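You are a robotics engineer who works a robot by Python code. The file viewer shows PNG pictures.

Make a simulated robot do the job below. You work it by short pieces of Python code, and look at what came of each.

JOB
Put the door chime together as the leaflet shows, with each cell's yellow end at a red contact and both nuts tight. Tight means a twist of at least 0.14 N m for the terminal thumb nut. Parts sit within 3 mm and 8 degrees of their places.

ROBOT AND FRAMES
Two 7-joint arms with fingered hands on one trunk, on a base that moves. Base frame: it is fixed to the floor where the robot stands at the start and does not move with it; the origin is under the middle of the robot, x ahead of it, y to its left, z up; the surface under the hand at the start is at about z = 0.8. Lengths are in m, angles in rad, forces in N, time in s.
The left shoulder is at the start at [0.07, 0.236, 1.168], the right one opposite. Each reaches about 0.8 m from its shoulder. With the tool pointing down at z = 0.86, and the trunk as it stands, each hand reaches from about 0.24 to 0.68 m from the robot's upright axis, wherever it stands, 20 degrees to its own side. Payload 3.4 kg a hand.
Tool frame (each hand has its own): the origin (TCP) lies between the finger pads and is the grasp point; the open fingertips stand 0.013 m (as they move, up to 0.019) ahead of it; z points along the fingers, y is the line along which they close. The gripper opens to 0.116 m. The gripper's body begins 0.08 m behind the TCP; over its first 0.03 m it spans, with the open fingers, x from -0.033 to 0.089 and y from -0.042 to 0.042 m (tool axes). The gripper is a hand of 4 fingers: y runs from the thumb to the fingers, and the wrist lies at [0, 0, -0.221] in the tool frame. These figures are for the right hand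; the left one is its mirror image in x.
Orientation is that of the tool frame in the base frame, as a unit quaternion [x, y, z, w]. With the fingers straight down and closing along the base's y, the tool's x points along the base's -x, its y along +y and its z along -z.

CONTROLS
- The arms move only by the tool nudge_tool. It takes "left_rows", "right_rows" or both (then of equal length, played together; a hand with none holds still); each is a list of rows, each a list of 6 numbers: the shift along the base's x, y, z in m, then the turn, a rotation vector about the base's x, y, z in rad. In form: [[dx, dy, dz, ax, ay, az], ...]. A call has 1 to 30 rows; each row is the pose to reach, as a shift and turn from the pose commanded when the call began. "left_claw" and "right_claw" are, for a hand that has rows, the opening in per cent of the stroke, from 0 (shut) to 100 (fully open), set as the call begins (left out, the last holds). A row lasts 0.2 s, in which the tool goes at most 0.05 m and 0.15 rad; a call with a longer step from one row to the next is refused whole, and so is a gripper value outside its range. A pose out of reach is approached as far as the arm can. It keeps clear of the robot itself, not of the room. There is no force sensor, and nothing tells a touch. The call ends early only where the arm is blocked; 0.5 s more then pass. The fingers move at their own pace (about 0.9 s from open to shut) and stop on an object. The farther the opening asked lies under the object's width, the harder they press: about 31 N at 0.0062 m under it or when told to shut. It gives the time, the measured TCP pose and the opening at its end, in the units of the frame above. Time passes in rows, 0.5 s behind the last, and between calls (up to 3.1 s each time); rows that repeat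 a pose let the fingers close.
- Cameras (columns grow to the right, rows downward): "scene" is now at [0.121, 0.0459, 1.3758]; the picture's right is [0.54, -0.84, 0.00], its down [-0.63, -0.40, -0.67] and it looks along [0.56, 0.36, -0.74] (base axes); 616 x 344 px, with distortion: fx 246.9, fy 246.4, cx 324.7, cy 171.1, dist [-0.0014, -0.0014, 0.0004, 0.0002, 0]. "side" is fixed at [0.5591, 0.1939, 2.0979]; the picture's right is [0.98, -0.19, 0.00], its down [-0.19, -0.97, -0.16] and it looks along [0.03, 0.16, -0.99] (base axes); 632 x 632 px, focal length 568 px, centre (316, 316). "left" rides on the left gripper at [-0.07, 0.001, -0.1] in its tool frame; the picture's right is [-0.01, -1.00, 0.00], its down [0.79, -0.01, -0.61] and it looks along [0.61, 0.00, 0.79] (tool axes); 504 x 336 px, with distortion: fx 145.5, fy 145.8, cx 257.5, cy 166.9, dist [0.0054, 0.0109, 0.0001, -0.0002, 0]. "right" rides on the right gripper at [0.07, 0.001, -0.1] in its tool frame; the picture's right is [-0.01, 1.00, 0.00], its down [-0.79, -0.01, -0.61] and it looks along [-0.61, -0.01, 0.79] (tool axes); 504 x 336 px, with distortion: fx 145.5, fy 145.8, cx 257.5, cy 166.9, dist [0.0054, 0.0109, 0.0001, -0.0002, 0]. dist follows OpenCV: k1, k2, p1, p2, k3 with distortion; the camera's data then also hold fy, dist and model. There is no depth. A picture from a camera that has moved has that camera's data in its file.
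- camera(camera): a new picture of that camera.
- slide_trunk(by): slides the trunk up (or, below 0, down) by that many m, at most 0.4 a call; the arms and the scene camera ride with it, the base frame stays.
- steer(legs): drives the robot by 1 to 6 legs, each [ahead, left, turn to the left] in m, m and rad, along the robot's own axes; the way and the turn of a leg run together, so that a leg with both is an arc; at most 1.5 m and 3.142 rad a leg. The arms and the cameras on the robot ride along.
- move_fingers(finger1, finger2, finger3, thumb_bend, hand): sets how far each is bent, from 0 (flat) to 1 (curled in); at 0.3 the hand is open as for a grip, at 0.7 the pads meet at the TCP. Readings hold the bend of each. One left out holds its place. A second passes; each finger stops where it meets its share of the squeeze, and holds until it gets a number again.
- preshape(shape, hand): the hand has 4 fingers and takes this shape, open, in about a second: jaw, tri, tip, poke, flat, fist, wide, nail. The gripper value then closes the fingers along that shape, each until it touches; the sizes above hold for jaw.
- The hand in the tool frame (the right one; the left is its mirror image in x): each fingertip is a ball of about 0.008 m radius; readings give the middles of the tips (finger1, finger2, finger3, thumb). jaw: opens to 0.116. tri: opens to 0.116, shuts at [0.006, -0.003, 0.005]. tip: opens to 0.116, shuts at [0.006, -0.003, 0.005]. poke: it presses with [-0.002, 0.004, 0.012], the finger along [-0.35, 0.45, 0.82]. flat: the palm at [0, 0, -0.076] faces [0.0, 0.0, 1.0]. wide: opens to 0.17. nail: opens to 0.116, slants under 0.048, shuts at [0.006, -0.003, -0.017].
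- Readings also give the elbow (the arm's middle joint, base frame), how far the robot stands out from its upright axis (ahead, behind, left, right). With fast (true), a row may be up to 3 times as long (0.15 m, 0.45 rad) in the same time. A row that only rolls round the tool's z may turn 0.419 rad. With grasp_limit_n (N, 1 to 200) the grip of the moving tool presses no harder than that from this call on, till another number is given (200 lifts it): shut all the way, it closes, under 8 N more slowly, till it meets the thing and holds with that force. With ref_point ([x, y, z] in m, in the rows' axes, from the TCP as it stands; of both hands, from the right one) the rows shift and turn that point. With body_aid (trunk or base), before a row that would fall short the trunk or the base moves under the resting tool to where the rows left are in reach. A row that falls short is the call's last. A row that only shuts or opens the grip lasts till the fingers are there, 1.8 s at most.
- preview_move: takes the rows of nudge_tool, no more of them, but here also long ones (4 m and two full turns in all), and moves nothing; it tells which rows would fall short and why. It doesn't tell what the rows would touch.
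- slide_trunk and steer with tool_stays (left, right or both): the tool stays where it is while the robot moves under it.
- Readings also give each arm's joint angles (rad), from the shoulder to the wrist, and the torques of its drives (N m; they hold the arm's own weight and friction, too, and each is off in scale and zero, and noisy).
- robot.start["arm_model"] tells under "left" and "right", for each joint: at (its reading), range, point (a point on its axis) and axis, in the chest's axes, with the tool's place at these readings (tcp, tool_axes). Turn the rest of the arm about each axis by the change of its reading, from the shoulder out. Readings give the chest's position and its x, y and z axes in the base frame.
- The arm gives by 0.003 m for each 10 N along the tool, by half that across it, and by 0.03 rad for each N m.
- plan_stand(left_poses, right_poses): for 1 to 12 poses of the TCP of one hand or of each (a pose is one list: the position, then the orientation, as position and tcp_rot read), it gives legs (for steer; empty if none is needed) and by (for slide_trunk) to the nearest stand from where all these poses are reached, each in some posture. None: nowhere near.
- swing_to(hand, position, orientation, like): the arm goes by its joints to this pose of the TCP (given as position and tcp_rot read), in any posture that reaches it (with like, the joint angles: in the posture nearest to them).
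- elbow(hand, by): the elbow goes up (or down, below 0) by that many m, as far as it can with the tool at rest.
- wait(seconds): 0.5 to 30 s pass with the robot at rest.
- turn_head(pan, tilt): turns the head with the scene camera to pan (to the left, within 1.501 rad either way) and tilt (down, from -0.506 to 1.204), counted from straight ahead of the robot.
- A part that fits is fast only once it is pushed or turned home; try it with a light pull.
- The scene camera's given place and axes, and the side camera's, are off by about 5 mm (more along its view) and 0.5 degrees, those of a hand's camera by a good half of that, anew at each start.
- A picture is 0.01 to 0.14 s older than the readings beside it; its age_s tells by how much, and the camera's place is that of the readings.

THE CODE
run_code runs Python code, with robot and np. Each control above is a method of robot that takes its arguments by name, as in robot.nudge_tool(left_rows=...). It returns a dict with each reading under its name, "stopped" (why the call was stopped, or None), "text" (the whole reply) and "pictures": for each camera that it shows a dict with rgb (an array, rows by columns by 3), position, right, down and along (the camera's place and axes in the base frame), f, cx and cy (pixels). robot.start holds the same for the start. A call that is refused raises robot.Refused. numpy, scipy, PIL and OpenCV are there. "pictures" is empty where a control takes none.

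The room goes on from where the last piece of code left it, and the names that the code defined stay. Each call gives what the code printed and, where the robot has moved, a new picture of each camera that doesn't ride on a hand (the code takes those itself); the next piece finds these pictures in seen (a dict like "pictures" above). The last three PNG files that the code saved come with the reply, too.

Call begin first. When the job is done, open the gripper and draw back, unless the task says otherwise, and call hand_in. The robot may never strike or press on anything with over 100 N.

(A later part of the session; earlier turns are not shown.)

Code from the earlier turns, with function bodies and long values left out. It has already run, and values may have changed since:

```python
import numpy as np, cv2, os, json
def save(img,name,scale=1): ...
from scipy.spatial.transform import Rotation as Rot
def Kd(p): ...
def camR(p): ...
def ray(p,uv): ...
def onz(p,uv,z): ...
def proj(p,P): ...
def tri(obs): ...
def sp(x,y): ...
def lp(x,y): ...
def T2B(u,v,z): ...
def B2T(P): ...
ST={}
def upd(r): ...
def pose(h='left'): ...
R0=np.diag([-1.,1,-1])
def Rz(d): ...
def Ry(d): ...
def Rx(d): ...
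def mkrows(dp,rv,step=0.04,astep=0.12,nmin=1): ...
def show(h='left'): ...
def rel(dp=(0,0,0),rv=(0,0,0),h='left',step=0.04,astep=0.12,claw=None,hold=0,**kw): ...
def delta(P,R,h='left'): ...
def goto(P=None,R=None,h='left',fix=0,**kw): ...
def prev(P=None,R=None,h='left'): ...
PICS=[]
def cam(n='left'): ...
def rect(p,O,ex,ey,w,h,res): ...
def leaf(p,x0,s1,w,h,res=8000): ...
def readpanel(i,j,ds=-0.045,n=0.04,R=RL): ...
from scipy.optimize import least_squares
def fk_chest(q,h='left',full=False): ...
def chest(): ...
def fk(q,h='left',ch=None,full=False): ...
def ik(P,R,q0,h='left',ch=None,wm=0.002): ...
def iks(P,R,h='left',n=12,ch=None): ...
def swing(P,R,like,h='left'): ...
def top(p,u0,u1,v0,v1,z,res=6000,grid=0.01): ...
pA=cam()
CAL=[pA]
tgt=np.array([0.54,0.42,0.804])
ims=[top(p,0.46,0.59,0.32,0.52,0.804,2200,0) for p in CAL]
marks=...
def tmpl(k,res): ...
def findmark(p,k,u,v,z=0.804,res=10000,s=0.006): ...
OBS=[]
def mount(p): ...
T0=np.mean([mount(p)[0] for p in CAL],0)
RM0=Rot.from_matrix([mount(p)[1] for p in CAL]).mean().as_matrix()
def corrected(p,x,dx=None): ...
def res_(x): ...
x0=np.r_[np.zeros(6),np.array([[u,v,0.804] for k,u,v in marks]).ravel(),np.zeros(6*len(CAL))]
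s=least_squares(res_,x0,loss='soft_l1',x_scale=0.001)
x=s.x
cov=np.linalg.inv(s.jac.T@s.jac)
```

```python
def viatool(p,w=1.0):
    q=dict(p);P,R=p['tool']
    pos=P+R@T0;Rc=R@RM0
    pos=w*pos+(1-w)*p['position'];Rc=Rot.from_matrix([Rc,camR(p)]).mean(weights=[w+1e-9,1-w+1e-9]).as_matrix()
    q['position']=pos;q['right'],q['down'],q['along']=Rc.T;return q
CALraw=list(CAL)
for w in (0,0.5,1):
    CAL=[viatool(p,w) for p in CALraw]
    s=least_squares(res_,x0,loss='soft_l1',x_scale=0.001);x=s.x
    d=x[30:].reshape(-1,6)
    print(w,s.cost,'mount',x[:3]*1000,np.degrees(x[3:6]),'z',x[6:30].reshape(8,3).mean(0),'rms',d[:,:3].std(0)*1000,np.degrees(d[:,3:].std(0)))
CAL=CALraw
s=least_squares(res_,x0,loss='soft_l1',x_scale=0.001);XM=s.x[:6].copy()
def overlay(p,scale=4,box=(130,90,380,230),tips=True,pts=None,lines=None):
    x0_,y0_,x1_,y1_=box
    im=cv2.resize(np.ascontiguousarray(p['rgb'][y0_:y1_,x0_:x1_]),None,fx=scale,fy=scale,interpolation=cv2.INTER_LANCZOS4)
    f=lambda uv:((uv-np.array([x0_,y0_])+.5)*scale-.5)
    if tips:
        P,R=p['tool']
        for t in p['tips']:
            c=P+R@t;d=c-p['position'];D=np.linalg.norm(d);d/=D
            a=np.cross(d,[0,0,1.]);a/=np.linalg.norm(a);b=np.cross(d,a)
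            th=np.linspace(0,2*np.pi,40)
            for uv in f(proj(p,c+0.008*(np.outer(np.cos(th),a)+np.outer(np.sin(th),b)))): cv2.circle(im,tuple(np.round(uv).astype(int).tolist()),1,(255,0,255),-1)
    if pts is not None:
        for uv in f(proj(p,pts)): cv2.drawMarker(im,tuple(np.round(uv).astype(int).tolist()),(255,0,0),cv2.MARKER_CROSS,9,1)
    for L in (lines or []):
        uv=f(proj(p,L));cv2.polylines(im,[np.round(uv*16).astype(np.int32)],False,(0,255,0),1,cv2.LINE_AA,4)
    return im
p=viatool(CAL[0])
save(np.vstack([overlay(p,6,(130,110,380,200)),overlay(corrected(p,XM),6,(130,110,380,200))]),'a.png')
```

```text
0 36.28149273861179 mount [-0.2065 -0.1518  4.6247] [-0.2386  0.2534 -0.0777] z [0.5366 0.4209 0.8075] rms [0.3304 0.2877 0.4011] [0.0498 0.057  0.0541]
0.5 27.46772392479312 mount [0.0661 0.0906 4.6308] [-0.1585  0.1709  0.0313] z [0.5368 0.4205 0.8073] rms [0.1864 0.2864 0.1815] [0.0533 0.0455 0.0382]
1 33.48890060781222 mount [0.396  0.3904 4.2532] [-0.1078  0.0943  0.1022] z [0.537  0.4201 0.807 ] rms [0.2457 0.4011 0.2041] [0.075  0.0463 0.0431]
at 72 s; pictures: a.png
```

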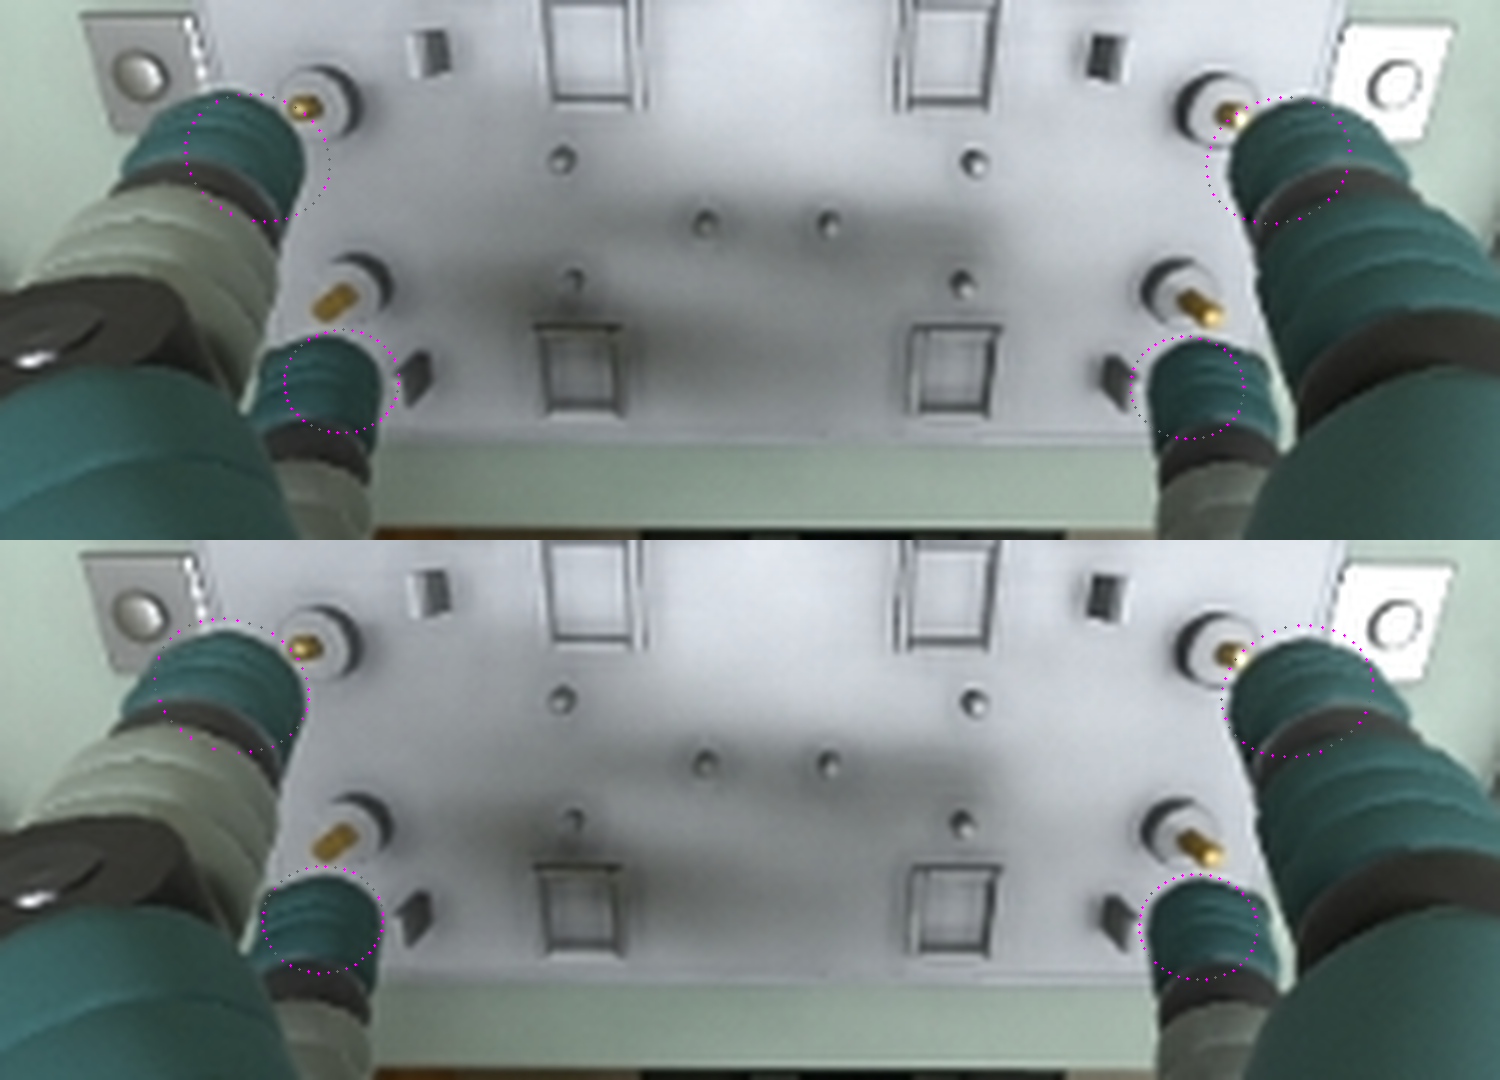

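```python
CAL=[viatool(p,0.5) for p in CALraw]
s=least_squares(res_,x0,loss='soft_l1',x_scale=0.001);XM=s.x[:6].copy()
MARK=s.x[6:30].reshape(8,3).copy();print(MARK)
CALc=[corrected(p,XM,d) for p,d in zip(CAL,s.x[30:].reshape(-1,6))]
def camc():
    p=cam('left');q=corrected(viatool(p,0.5),XM)
    # tool pose consistent with the camera
    Rc=camR(q);Rm=RM0@Rot.from_rotvec(XM[3:]).as_matrix();tm=T0+RM0@XM[:3]
    Rt=Rc@Rm.T;q['tool']=(q['position']-Rt@tm,Rt)
    PICS[p['id']]=q
    return q
goto([0.45,0.635,0.89],Ry(-15)@R0,hold=2);show()
pB=camc();save(pB['rgb'],'l.png',3)
save(top(pB,0.39,0.60,0.53,0.80,0.81,6000),'a.png')
goto([0.64,0.70,0.90],Ry(-15)@R0,hold=2);show()
pC=camc();save(pC['rgb'],'l2.png',3)
```

```text
[[0.5509 0.4807 0.8075]
 [0.5517 0.4405 0.8073]
 [0.5511 0.4006 0.8075]
 [0.552  0.3605 0.8073]
 [0.5206 0.4804 0.8076]
 [0.5236 0.4406 0.8074]
 [0.5208 0.4004 0.8069]
 [0.5239 0.3604 0.8072]]
left P [0.4513 0.635  0.8897] rpy [ -0.12 -14.96   0.23] w 0.1161 q [1.199, 1.511, -1.477, 2.327, -1.986, 1.21, -0.681] stop None
left P [0.6383 0.6995 0.9005] rpy [ -0.12 -14.96   0.23] w 0.1161 q [1.325, 1.037, -1.424, 1.422, -1.785, 1.241, -1.166] stop None
at 76 s; pictures: scene, side, l.png, a.png, l2.png
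```

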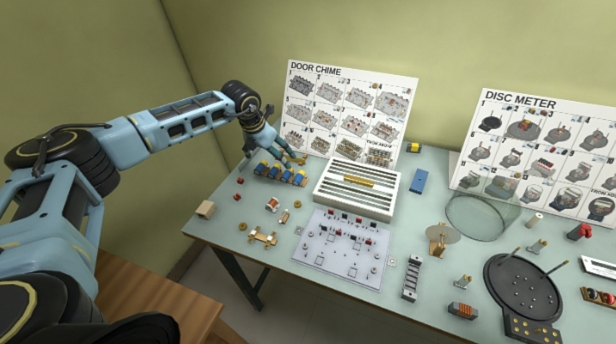

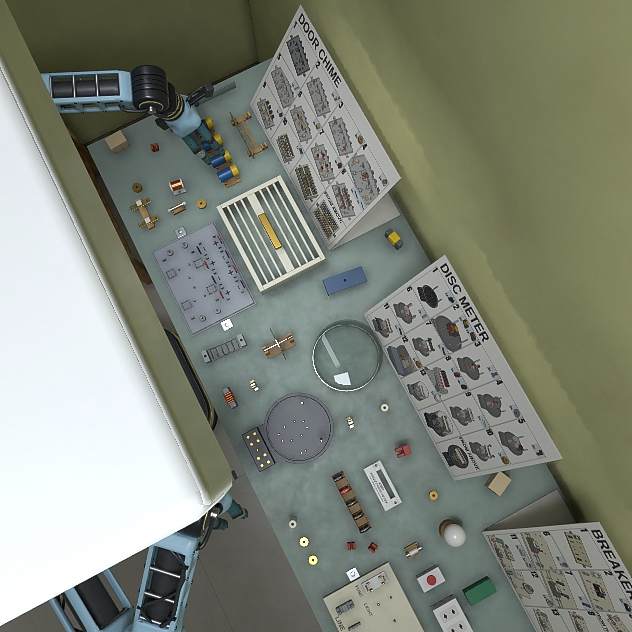

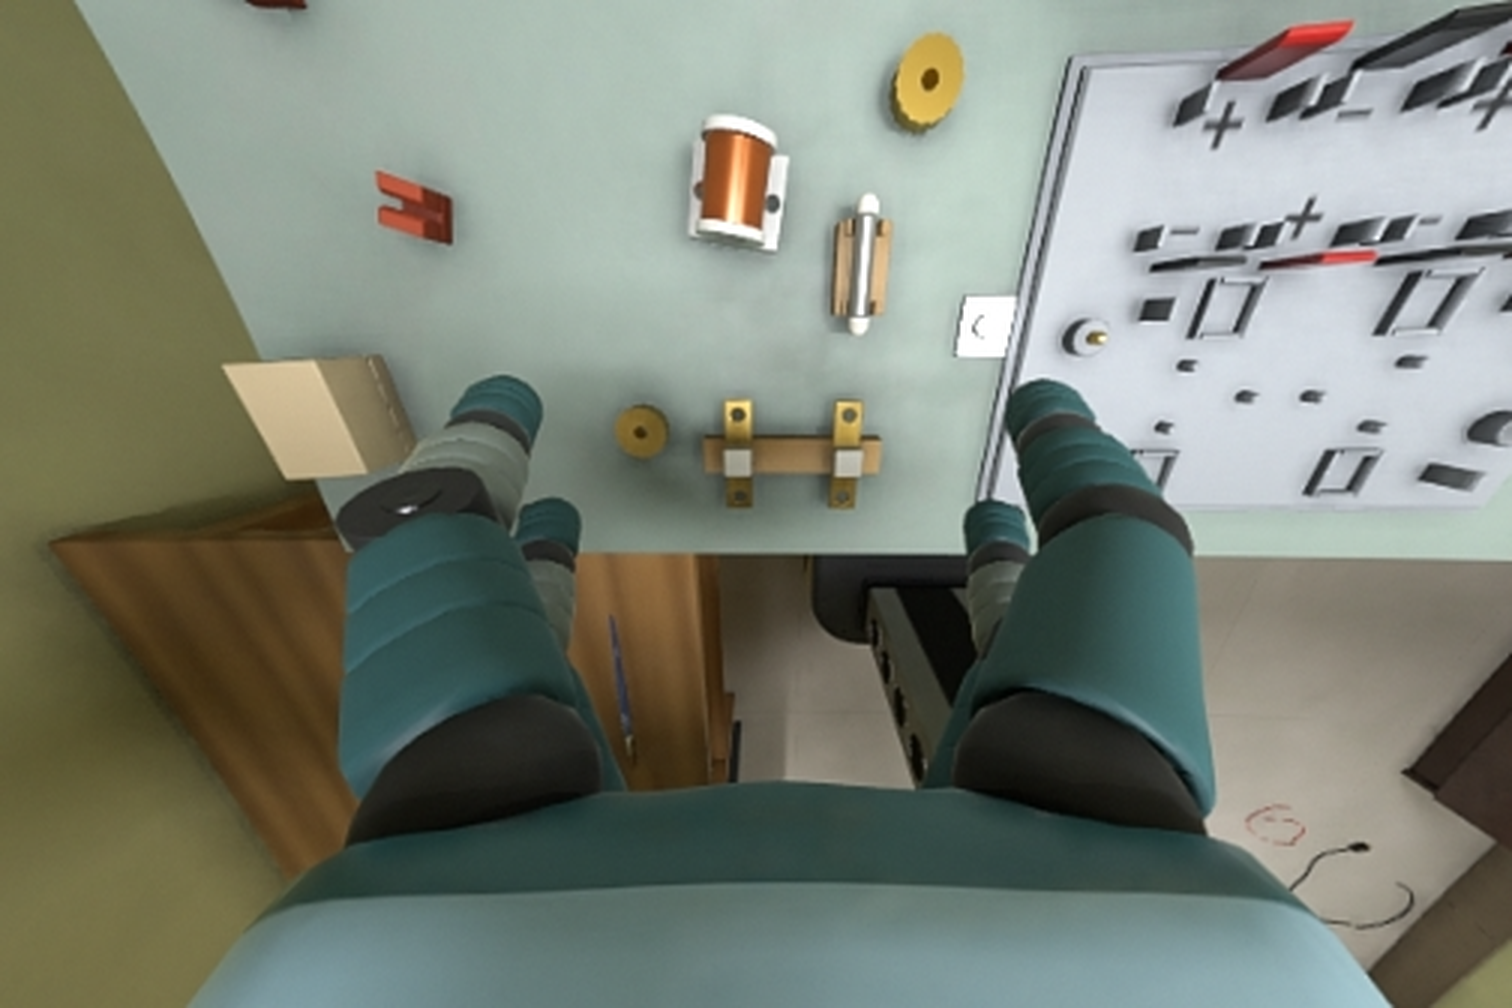

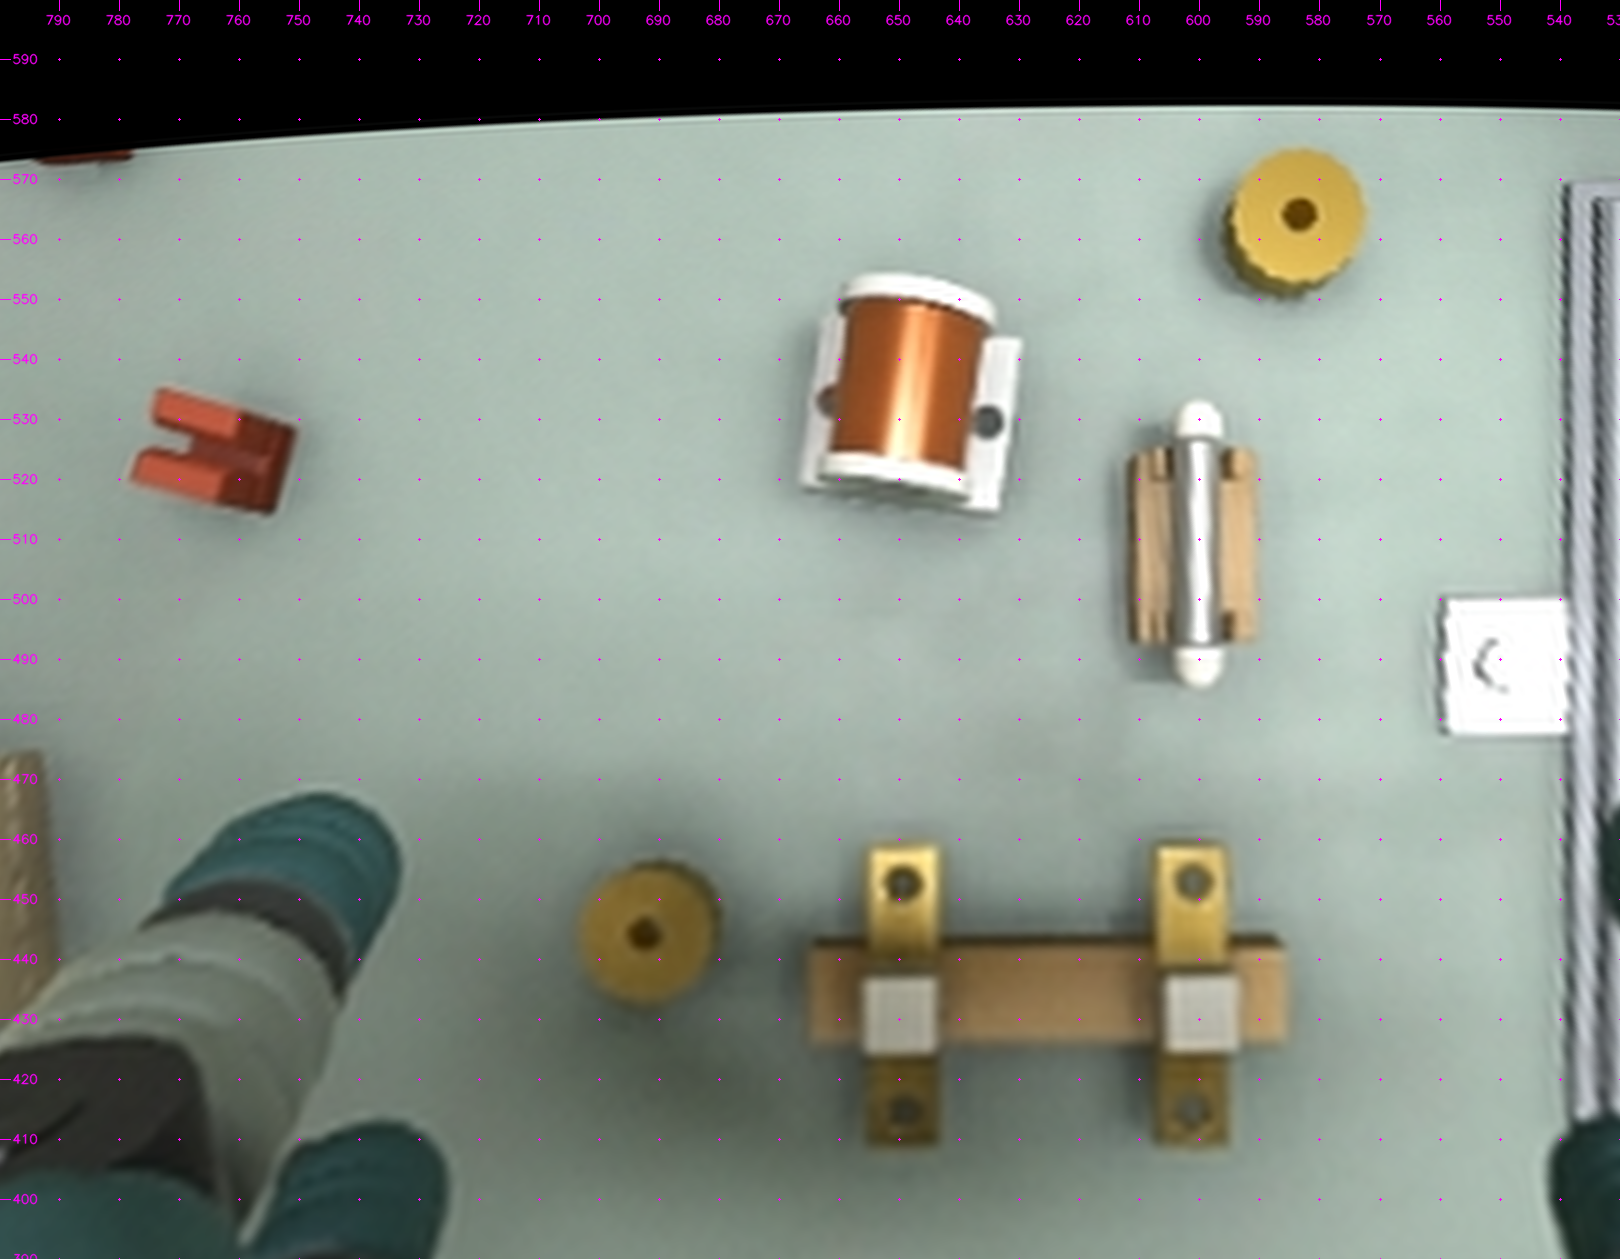

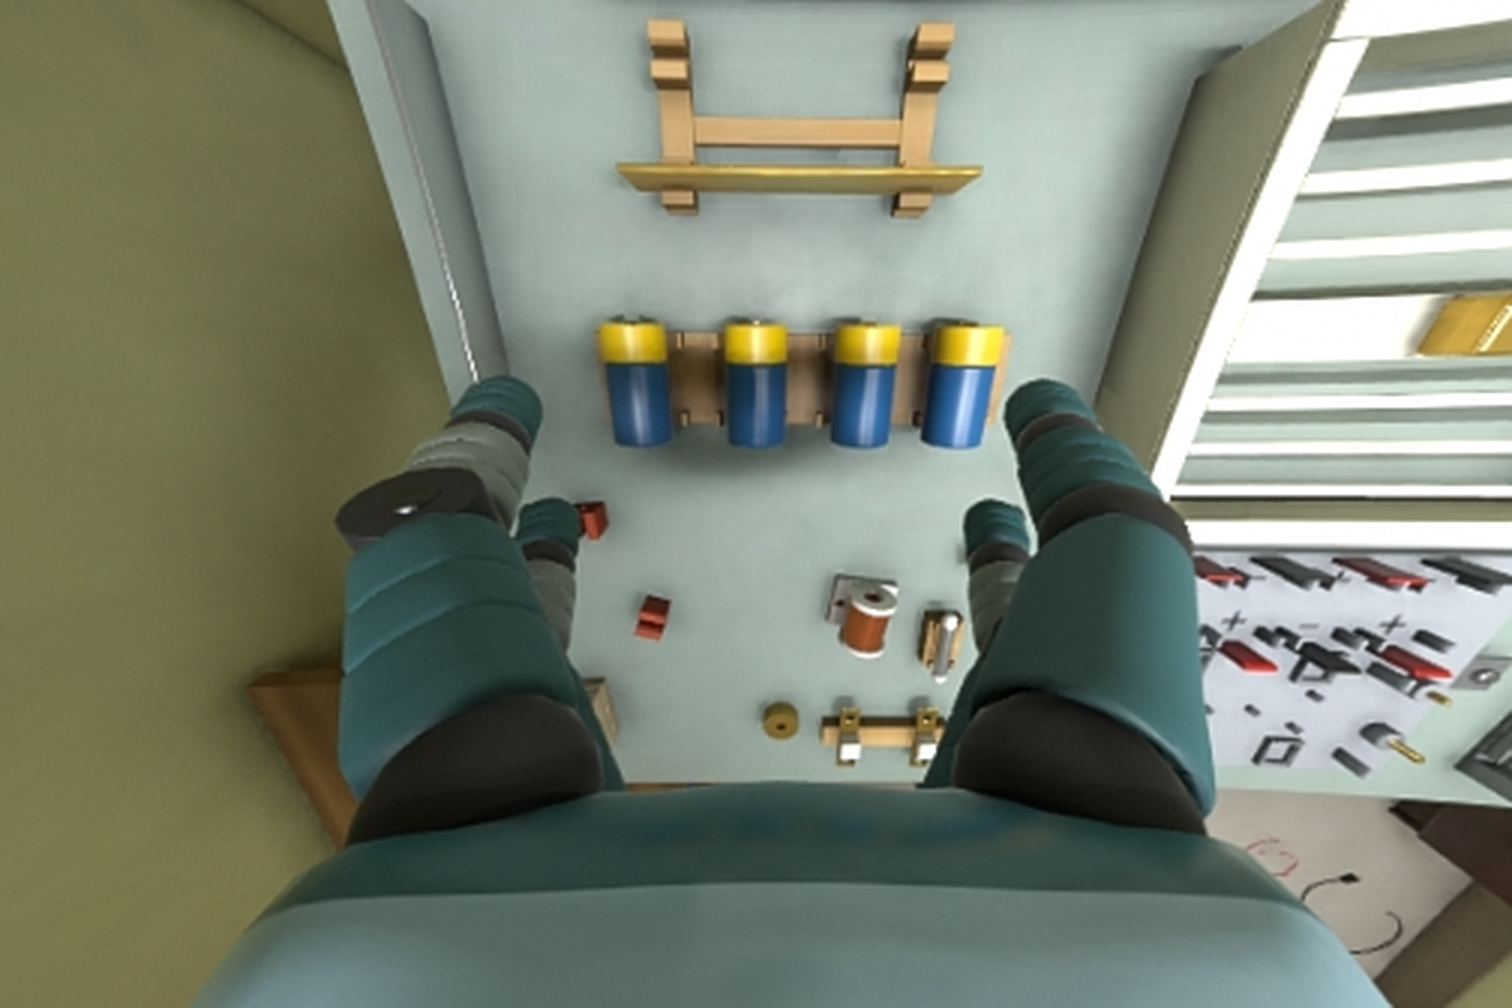

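```python
goto([0.47,0.62,0.98],R0)
upd(robot.turn_head(pan=0.55,tilt=0.75))
def claw(c,h='left',n=1,**kw):
    a={h+'_rows':[[0]*6]*n,h+'_claw':float(c)}
    return upd(robot.nudge_tool(**a,**kw))
ims=[];ims2=[]
for sh in ('tip','tri','nail'):
    upd(robot.preshape(shape=sh,hand='left'))
    for c in (100,40,20,10,0):
        if c<100: claw(c)
        print(sh,c,ST['left_width'],ST['left_bend'],ST['left_fingertips'])
        if c in (40,10):
            ims.append(camc()['rgb'])
            sc=cam('scene');uv=proj(sc,pose()[0]+[0,0,0.03])[0].astype(int)
            ims2.append(sc['rgb'][uv[1]-60:uv[1]+60,uv[0]-60:uv[0]+60])
save(np.vstack([np.hstack(ims[i*2:i*2+2]) for i in range(3)]),'a.png',1.6)
save(np.vstack([np.hstack(ims2[0::2]),np.hstack(ims2[1::2])]),'b.png',4)
```

```text
tip 100 0.1161 [0.3, 0.3, 0.3, 0.3] [[-0.019, 0.0657, 0.0049], [0.0185, 0.0659, 0.0051], [0.0187, -0.0657, 0.0052], [-0.0195, -0.066, 0.0055]]
tip 40 0.0451 [0.54, 0.54, 0.54, 0.54] [[-0.0187, 0.0314, 0.0057], [0.0186, 0.0308, 0.0058], [0.0196, -0.0309, 0.0054], [-0.019, -0.031, 0.0048]]
tip 20 0.0234 [0.62, 0.62, 0.63, 0.62] [[-0.0193, 0.0196, 0.0053], [0.0188, 0.019, 0.0051], [0.0194, -0.0192, 0.0029], [-0.019, -0.0199, 0.0047]]
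tip 10 0.0121 [0.66, 0.66, 0.66, 0.66] [[-0.0192, 0.0141, 0.0036], [0.0191, 0.0134, 0.0043], [0.0191, -0.014, 0.0038], [-0.0188, -0.0144, 0.0047]]
tip 0 0.0002 [0.71, 0.72, 0.72, 0.71] [[-0.0194, 0.0042, 0.0043], [0.0186, 0.0039, 0.0035], [0.0191, -0.0049, 0.0044], [-0.0192, -0.0042, 0.0035]]
tri 100 0.114 [0.34, 0.34, 0.34, 0.31] [[-0.018, 0.0594, 0.007], [0.0188, 0.0597, 0.0075], [0.0188, -0.059, 0.0065], [-0.0186, -0.0568, 0.007]]
tri 40 0.0452 [0.54, 0.54, 0.54, 0.54] [[-0.0185, 0.0315, 0.0048], [0.0187, 0.0316, 0.0051], [0.0199, -0.0311, 0.0056], [-0.0185, -0.0309, 0.0054]]
tri 20 0.0239 [0.63, 0.63, 0.63, 0.62] [[-0.0188, 0.0175, 0.0037], [0.0184, 0.0177, 0.0043], [0.0189, -0.0184, 0.0043], [-0.0184, -0.019, 0.0035]]
tri 10 0.0113 [0.72, 0.71, 0.71, 0.67] [[-0.0186, 0.0058, 0.0013], [0.0184, 0.0082, 0.0019], [0.0189, -0.0075, 0.0019], [-0.0192, -0.0089, 0.0031]]
tri 0 0.0001 [0.71, 0.72, 0.71, 0.71] [[-0.0187, 0.0056, 0.0049], [0.0196, 0.0036, 0.0038], [0.0195, -0.0049, 0.0047], [-0.0195, -0.0039, 0.0032]]
nail 100 0.1148 [0.34, 0.34, 0.33, 0.31] [[-0.0191, 0.0595, 0.0068], [0.0194, 0.0595, 0.0063], [0.0189, -0.0622, 0.0058], [-0.0191, -0.0572, 0.0071]]
nail 40 0.0469 [0.59, 0.58, 0.59, 0.48] [[-0.019, 0.0279, -0.0141], [0.0195, 0.0279, -0.0146], [0.0195, -0.0281, -0.0141], [-0.019, -0.0276, -0.0139]]
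nail 20 0.023 [0.68, 0.68, 0.68, 0.48] [[-0.0191, 0.0191, -0.0183], [0.0189, 0.019, -0.0181], [0.0192, -0.0188, -0.0181], [-0.0195, -0.0198, -0.0184]]
nail 10 0.0124 [0.72, 0.72, 0.72, 0.48] [[-0.0197, 0.0137, -0.018], [0.0186, 0.0137, -0.0182], [0.0189, -0.0135, -0.0184], [-0.0198, -0.0133, -0.017]]
nail 0 0.0001 [0.77, 0.77, 0.77, 0.56] [[-0.0183, 0.0051, -0.0194], [0.0192, 0.0048, -0.0177], [0.0187, -0.0059, -0.0187], [-0.0189, -0.0037, -0.0191]]
at 99 s; pictures: scene, side, a.png, b.png
```

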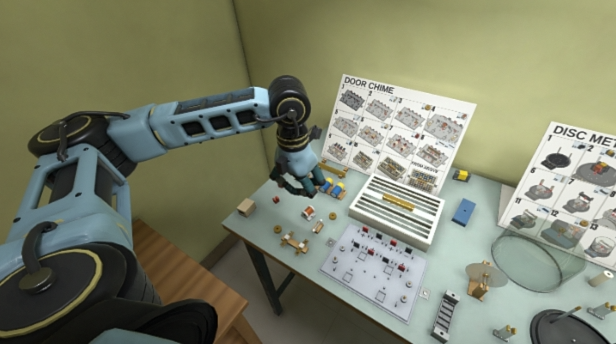

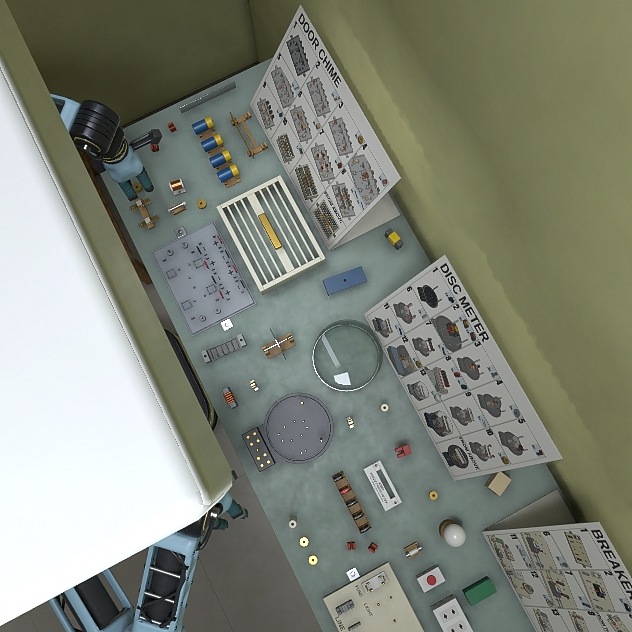

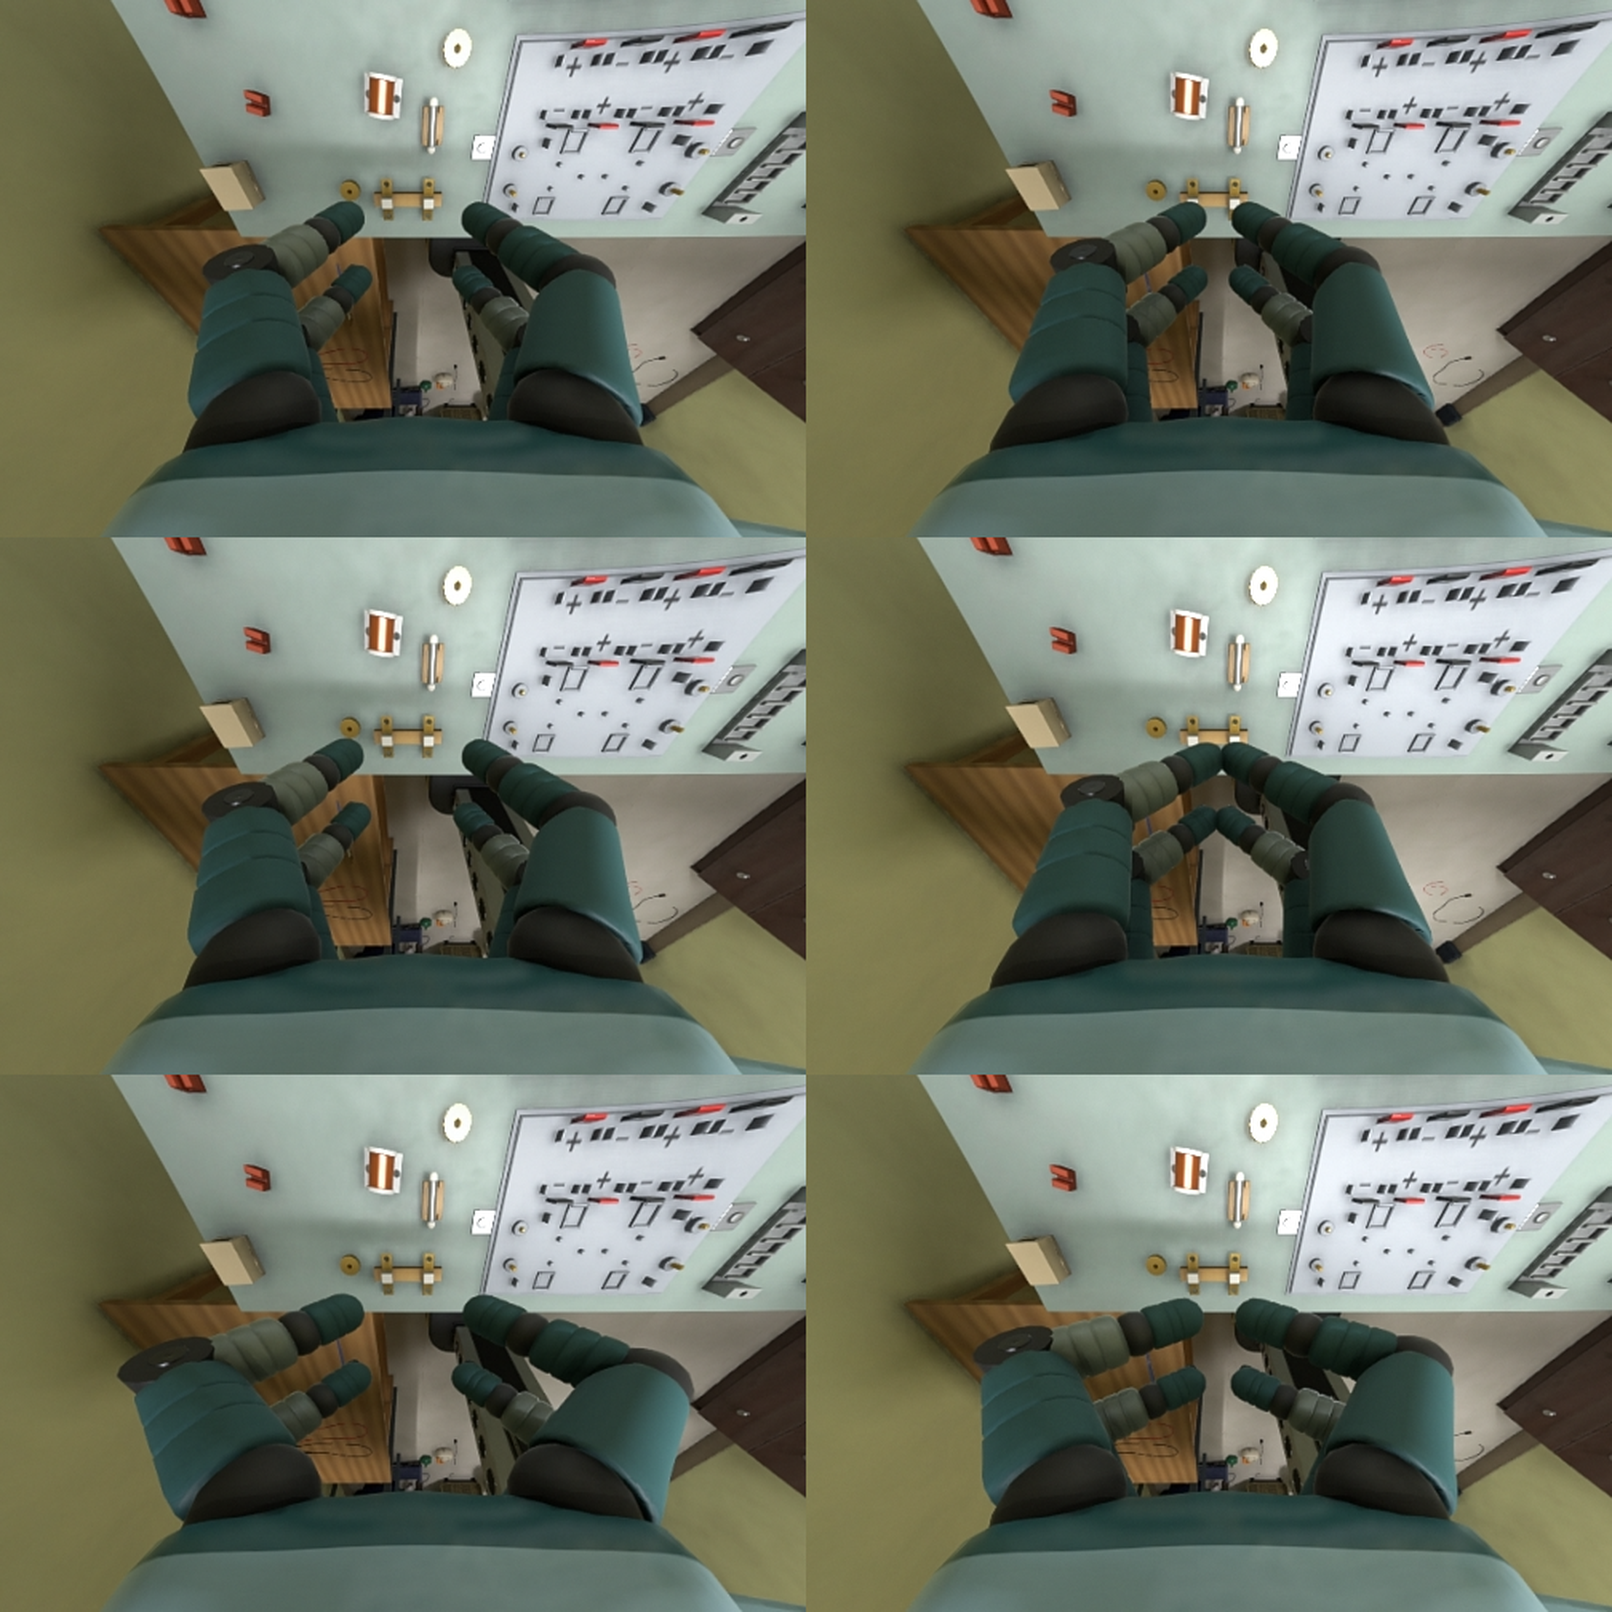

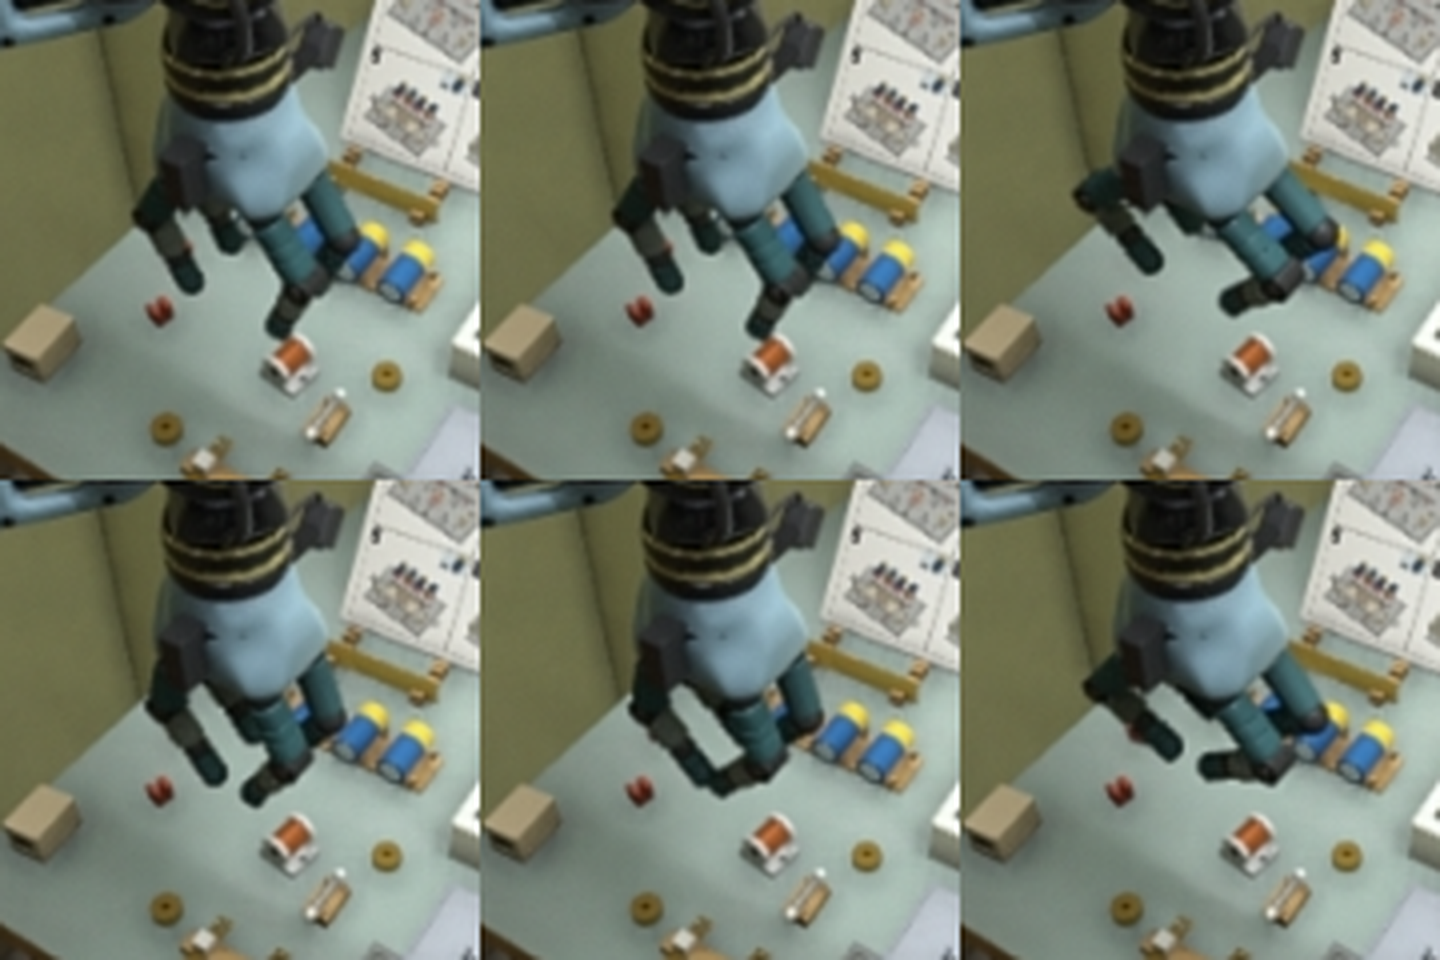

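```python
import time
upd(robot.preshape(shape='jaw',hand='left'))
def mf(h='left',**k):
    r=upd(robot.move_fingers(hand=h,**k));return r
def tips(h='left'): return np.array(ST[h+'_fingertips'])
ims=[]
for a,b in [(0.5,0.0),(0.6,0.15),(0.65,0.3),(0.7,0.5),(0.6,0.85),(0.55,1.0)]:
    mf(finger1=a,thumb_bend=a,finger2=b,finger3=b)
    print(a,b,ST['left_width'],ST['left_bend'],(tips()*1000).round(1).tolist())
    ims.append(camc()['rgb'])
save(np.vstack([np.hstack(ims[i*2:i*2+2]) for i in range(3)]),'a.png',1.6)
```

```text
0.5 0.0 0.0609 [0.49, 0.01, 0.01, 0.5] [[-18.9, 37.8, 4.9], [19.9, 91.1, -10.6], [19.8, -91.9, -10.9], [-18.5, -37.9, 5.6]]
0.6 0.15 0.0308 [0.59, 0.15, 0.15, 0.6] [[-18.8, 23.1, 5.4], [18.3, 80.1, -2.2], [19.1, -79.5, -2.7], [-19.2, -22.6, 5.6]]
0.65 0.3 0.0158 [0.65, 0.3, 0.3, 0.65] [[-18.3, 15.1, 4.9], [18.8, 66.0, 4.3], [19.0, -66.0, 4.1], [-19.3, -15.5, 4.2]]
0.7 0.5 0.0018 [0.7, 0.47, 0.46, 0.7] [[-18.3, 8.9, 5.3], [18.4, 41.5, 6.1], [18.8, -42.9, 6.2], [-19.7, -7.7, 5.3]]
0.6 0.85 0.0294 [0.6, 0.73, 0.73, 0.61] [[-19.2, 21.6, 4.9], [19.5, 4.7, -2.4], [18.9, -5.8, -1.5], [-19.1, -21.8, 4.8]]
0.55 1.0 0.0443 [0.55, 0.73, 0.73, 0.55] [[-19.2, 29.8, 4.5], [19.5, 4.7, -2.4], [18.9, -5.8, -1.5], [-19.2, -29.9, 4.8]]
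at 106 s; pictures: scene, side, a.png
```

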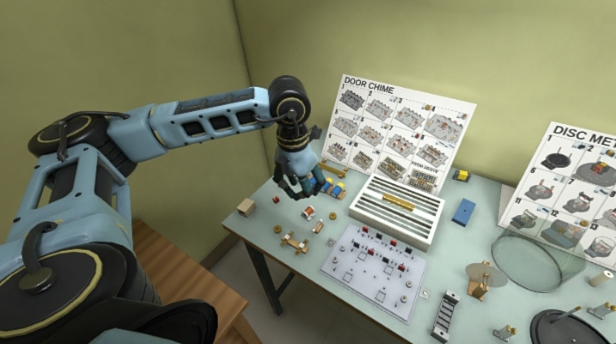

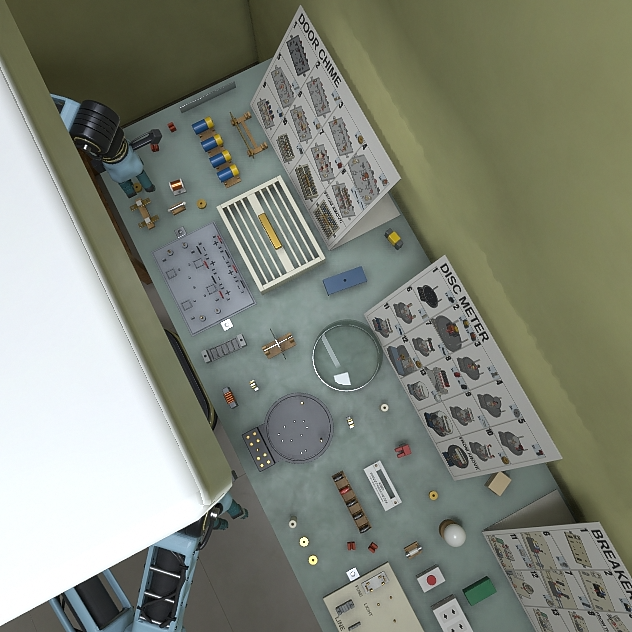

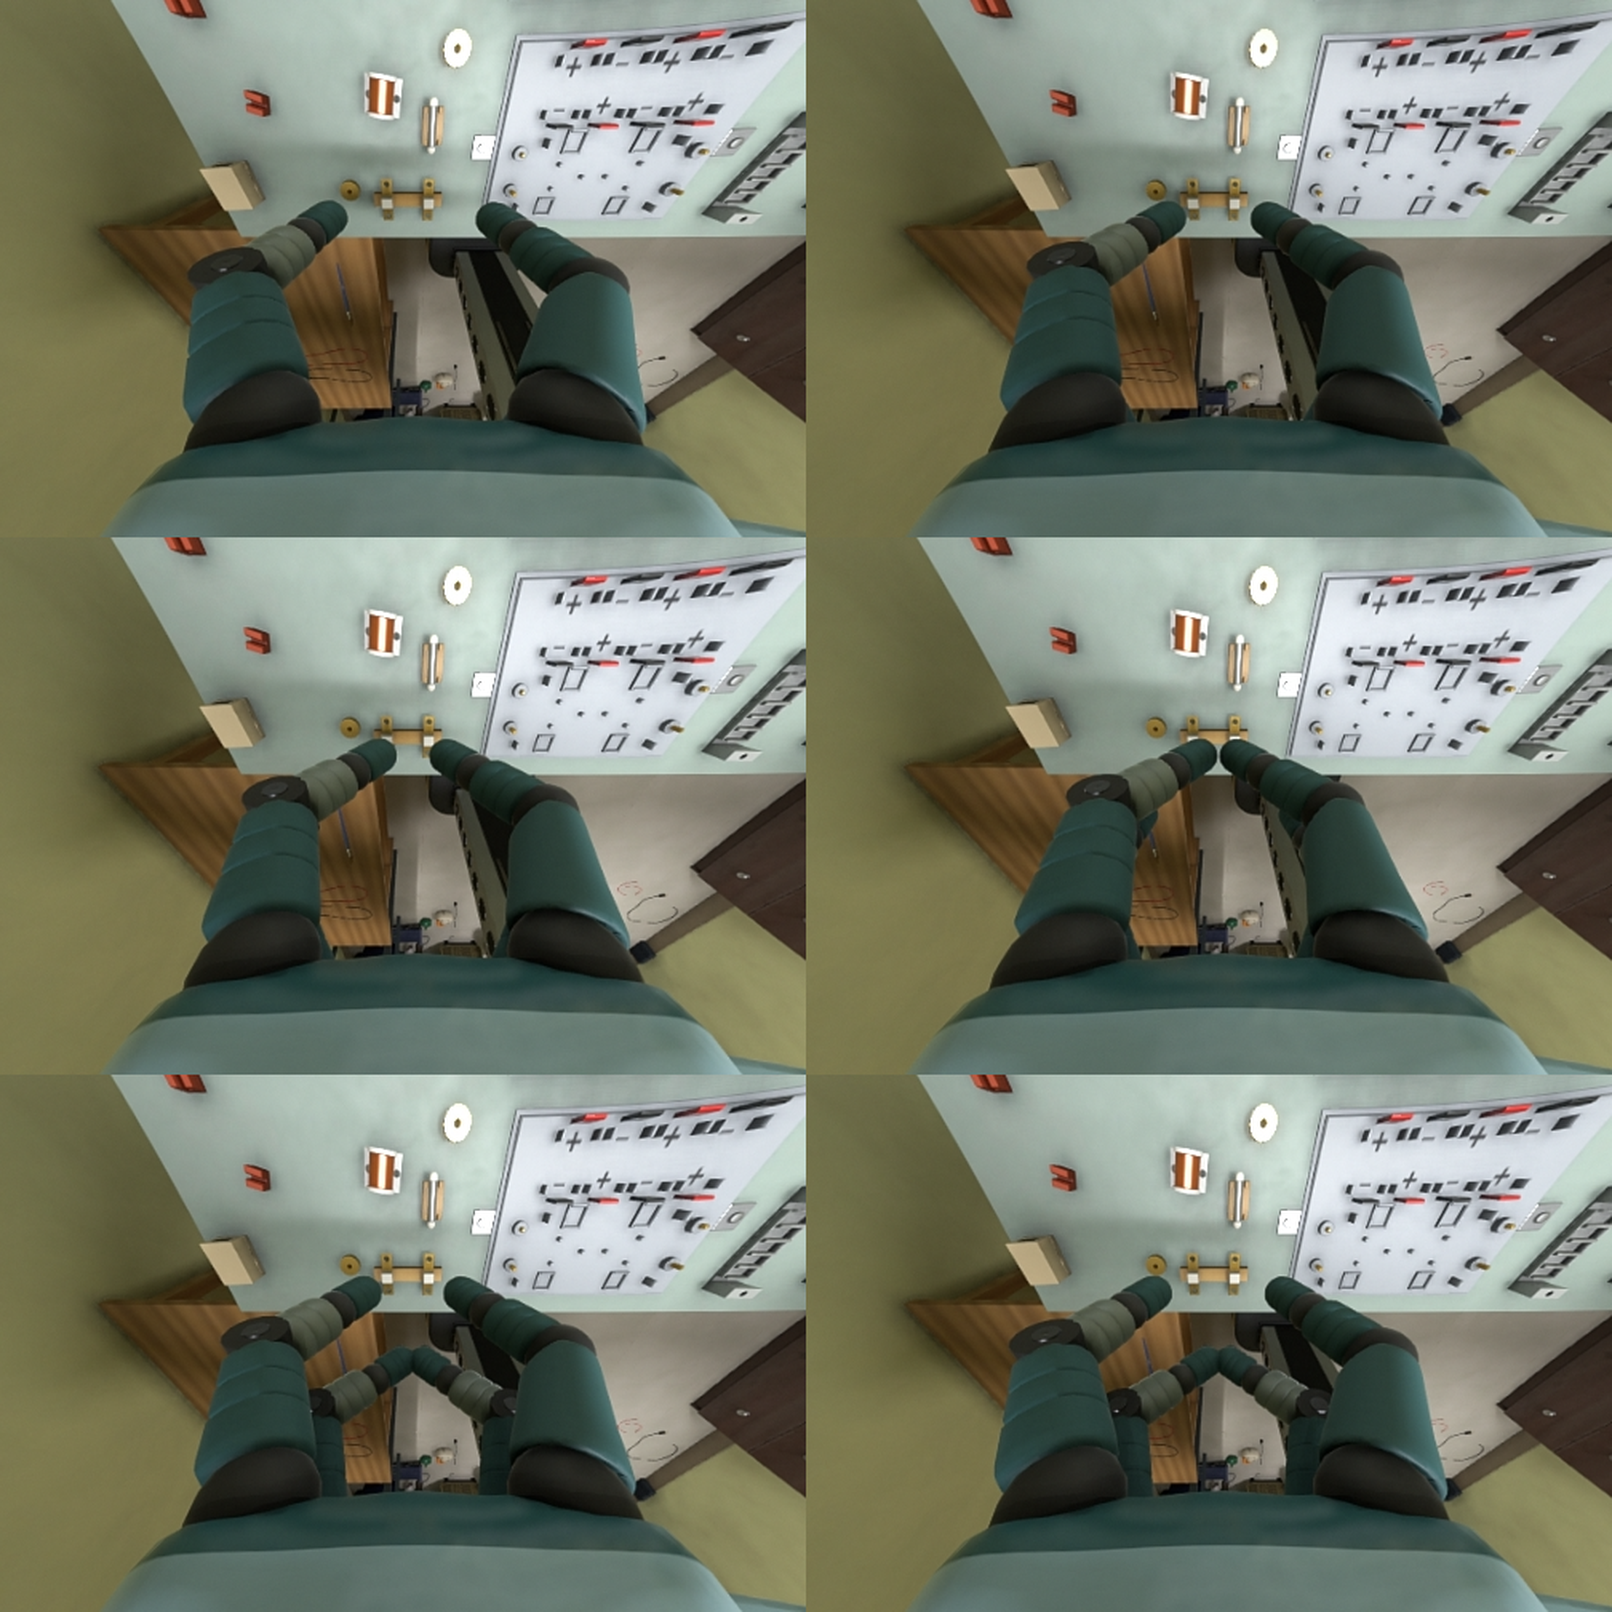

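```python
ims=[]
def pt(): print(ST['left_width'],ST['left_bend'],(tips()*1000).round(1).tolist())
mf(finger2=0.3,finger3=0.3);pt()
mf(finger2=1.0);pt();upd(robot.wait(seconds=1));pt()
ims.append(camc()['rgb'])
mf(finger3=1.0);pt();upd(robot.wait(seconds=1));pt()
ims.append(camc()['rgb'])
mf(finger1=0.62,thumb_bend=0.62);pt()
ims.append(camc()['rgb'])
sc=cam('scene');uv=proj(sc,pose()[0]+[0,0,0.03])[0].astype(int)
ims.append(cv2.resize(sc['rgb'][uv[1]-42:uv[1]+42,uv[0]-63:uv[0]+63],(504,336),interpolation=cv2.INTER_LANCZOS4))
save(np.vstack([np.hstack(ims[i*2:i*2+2]) for i in range(2)]),'a.png',1.6)
```

```text
0.0443 [0.55, 0.38, 0.38, 0.55] [[-19.2, 29.8, 4.5], [19.1, 54.6, 6.1], [19.1, -54.3, 6.8], [-19.2, -29.9, 4.8]]
0.0443 [0.55, 0.77, 0.3, 0.55] [[-19.2, 29.8, 4.5], [19.3, -5.4, -1.4], [18.4, -66.0, 5.3], [-19.2, -29.9, 4.8]]
0.0443 [0.55, 0.9, 0.3, 0.55] [[-19.2, 29.8, 4.5], [18.6, -19.4, -21.9], [18.4, -66.0, 5.3], [-19.2, -29.9, 4.8]]
0.0443 [0.55, 0.99, 0.7, 0.55] [[-19.2, 29.8, 4.5], [18.3, -19.6, -40.3], [19.3, -8.7, 4.6], [-19.2, -29.9, 4.8]]
0.0443 [0.55, 0.99, 0.79, 0.55] [[-19.2, 29.8, 4.5], [19.0, -17.5, -42.8], [19.2, 6.8, -6.0], [-19.2, -29.9, 4.8]]
0.0245 [0.62, 1.0, 0.86, 0.62] [[-18.4, 20.3, 5.3], [19.1, -18.2, -44.1], [18.3, 13.4, -19.5], [-18.4, -19.3, 5.6]]
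at 114 s; pictures: scene, side, a.png
```

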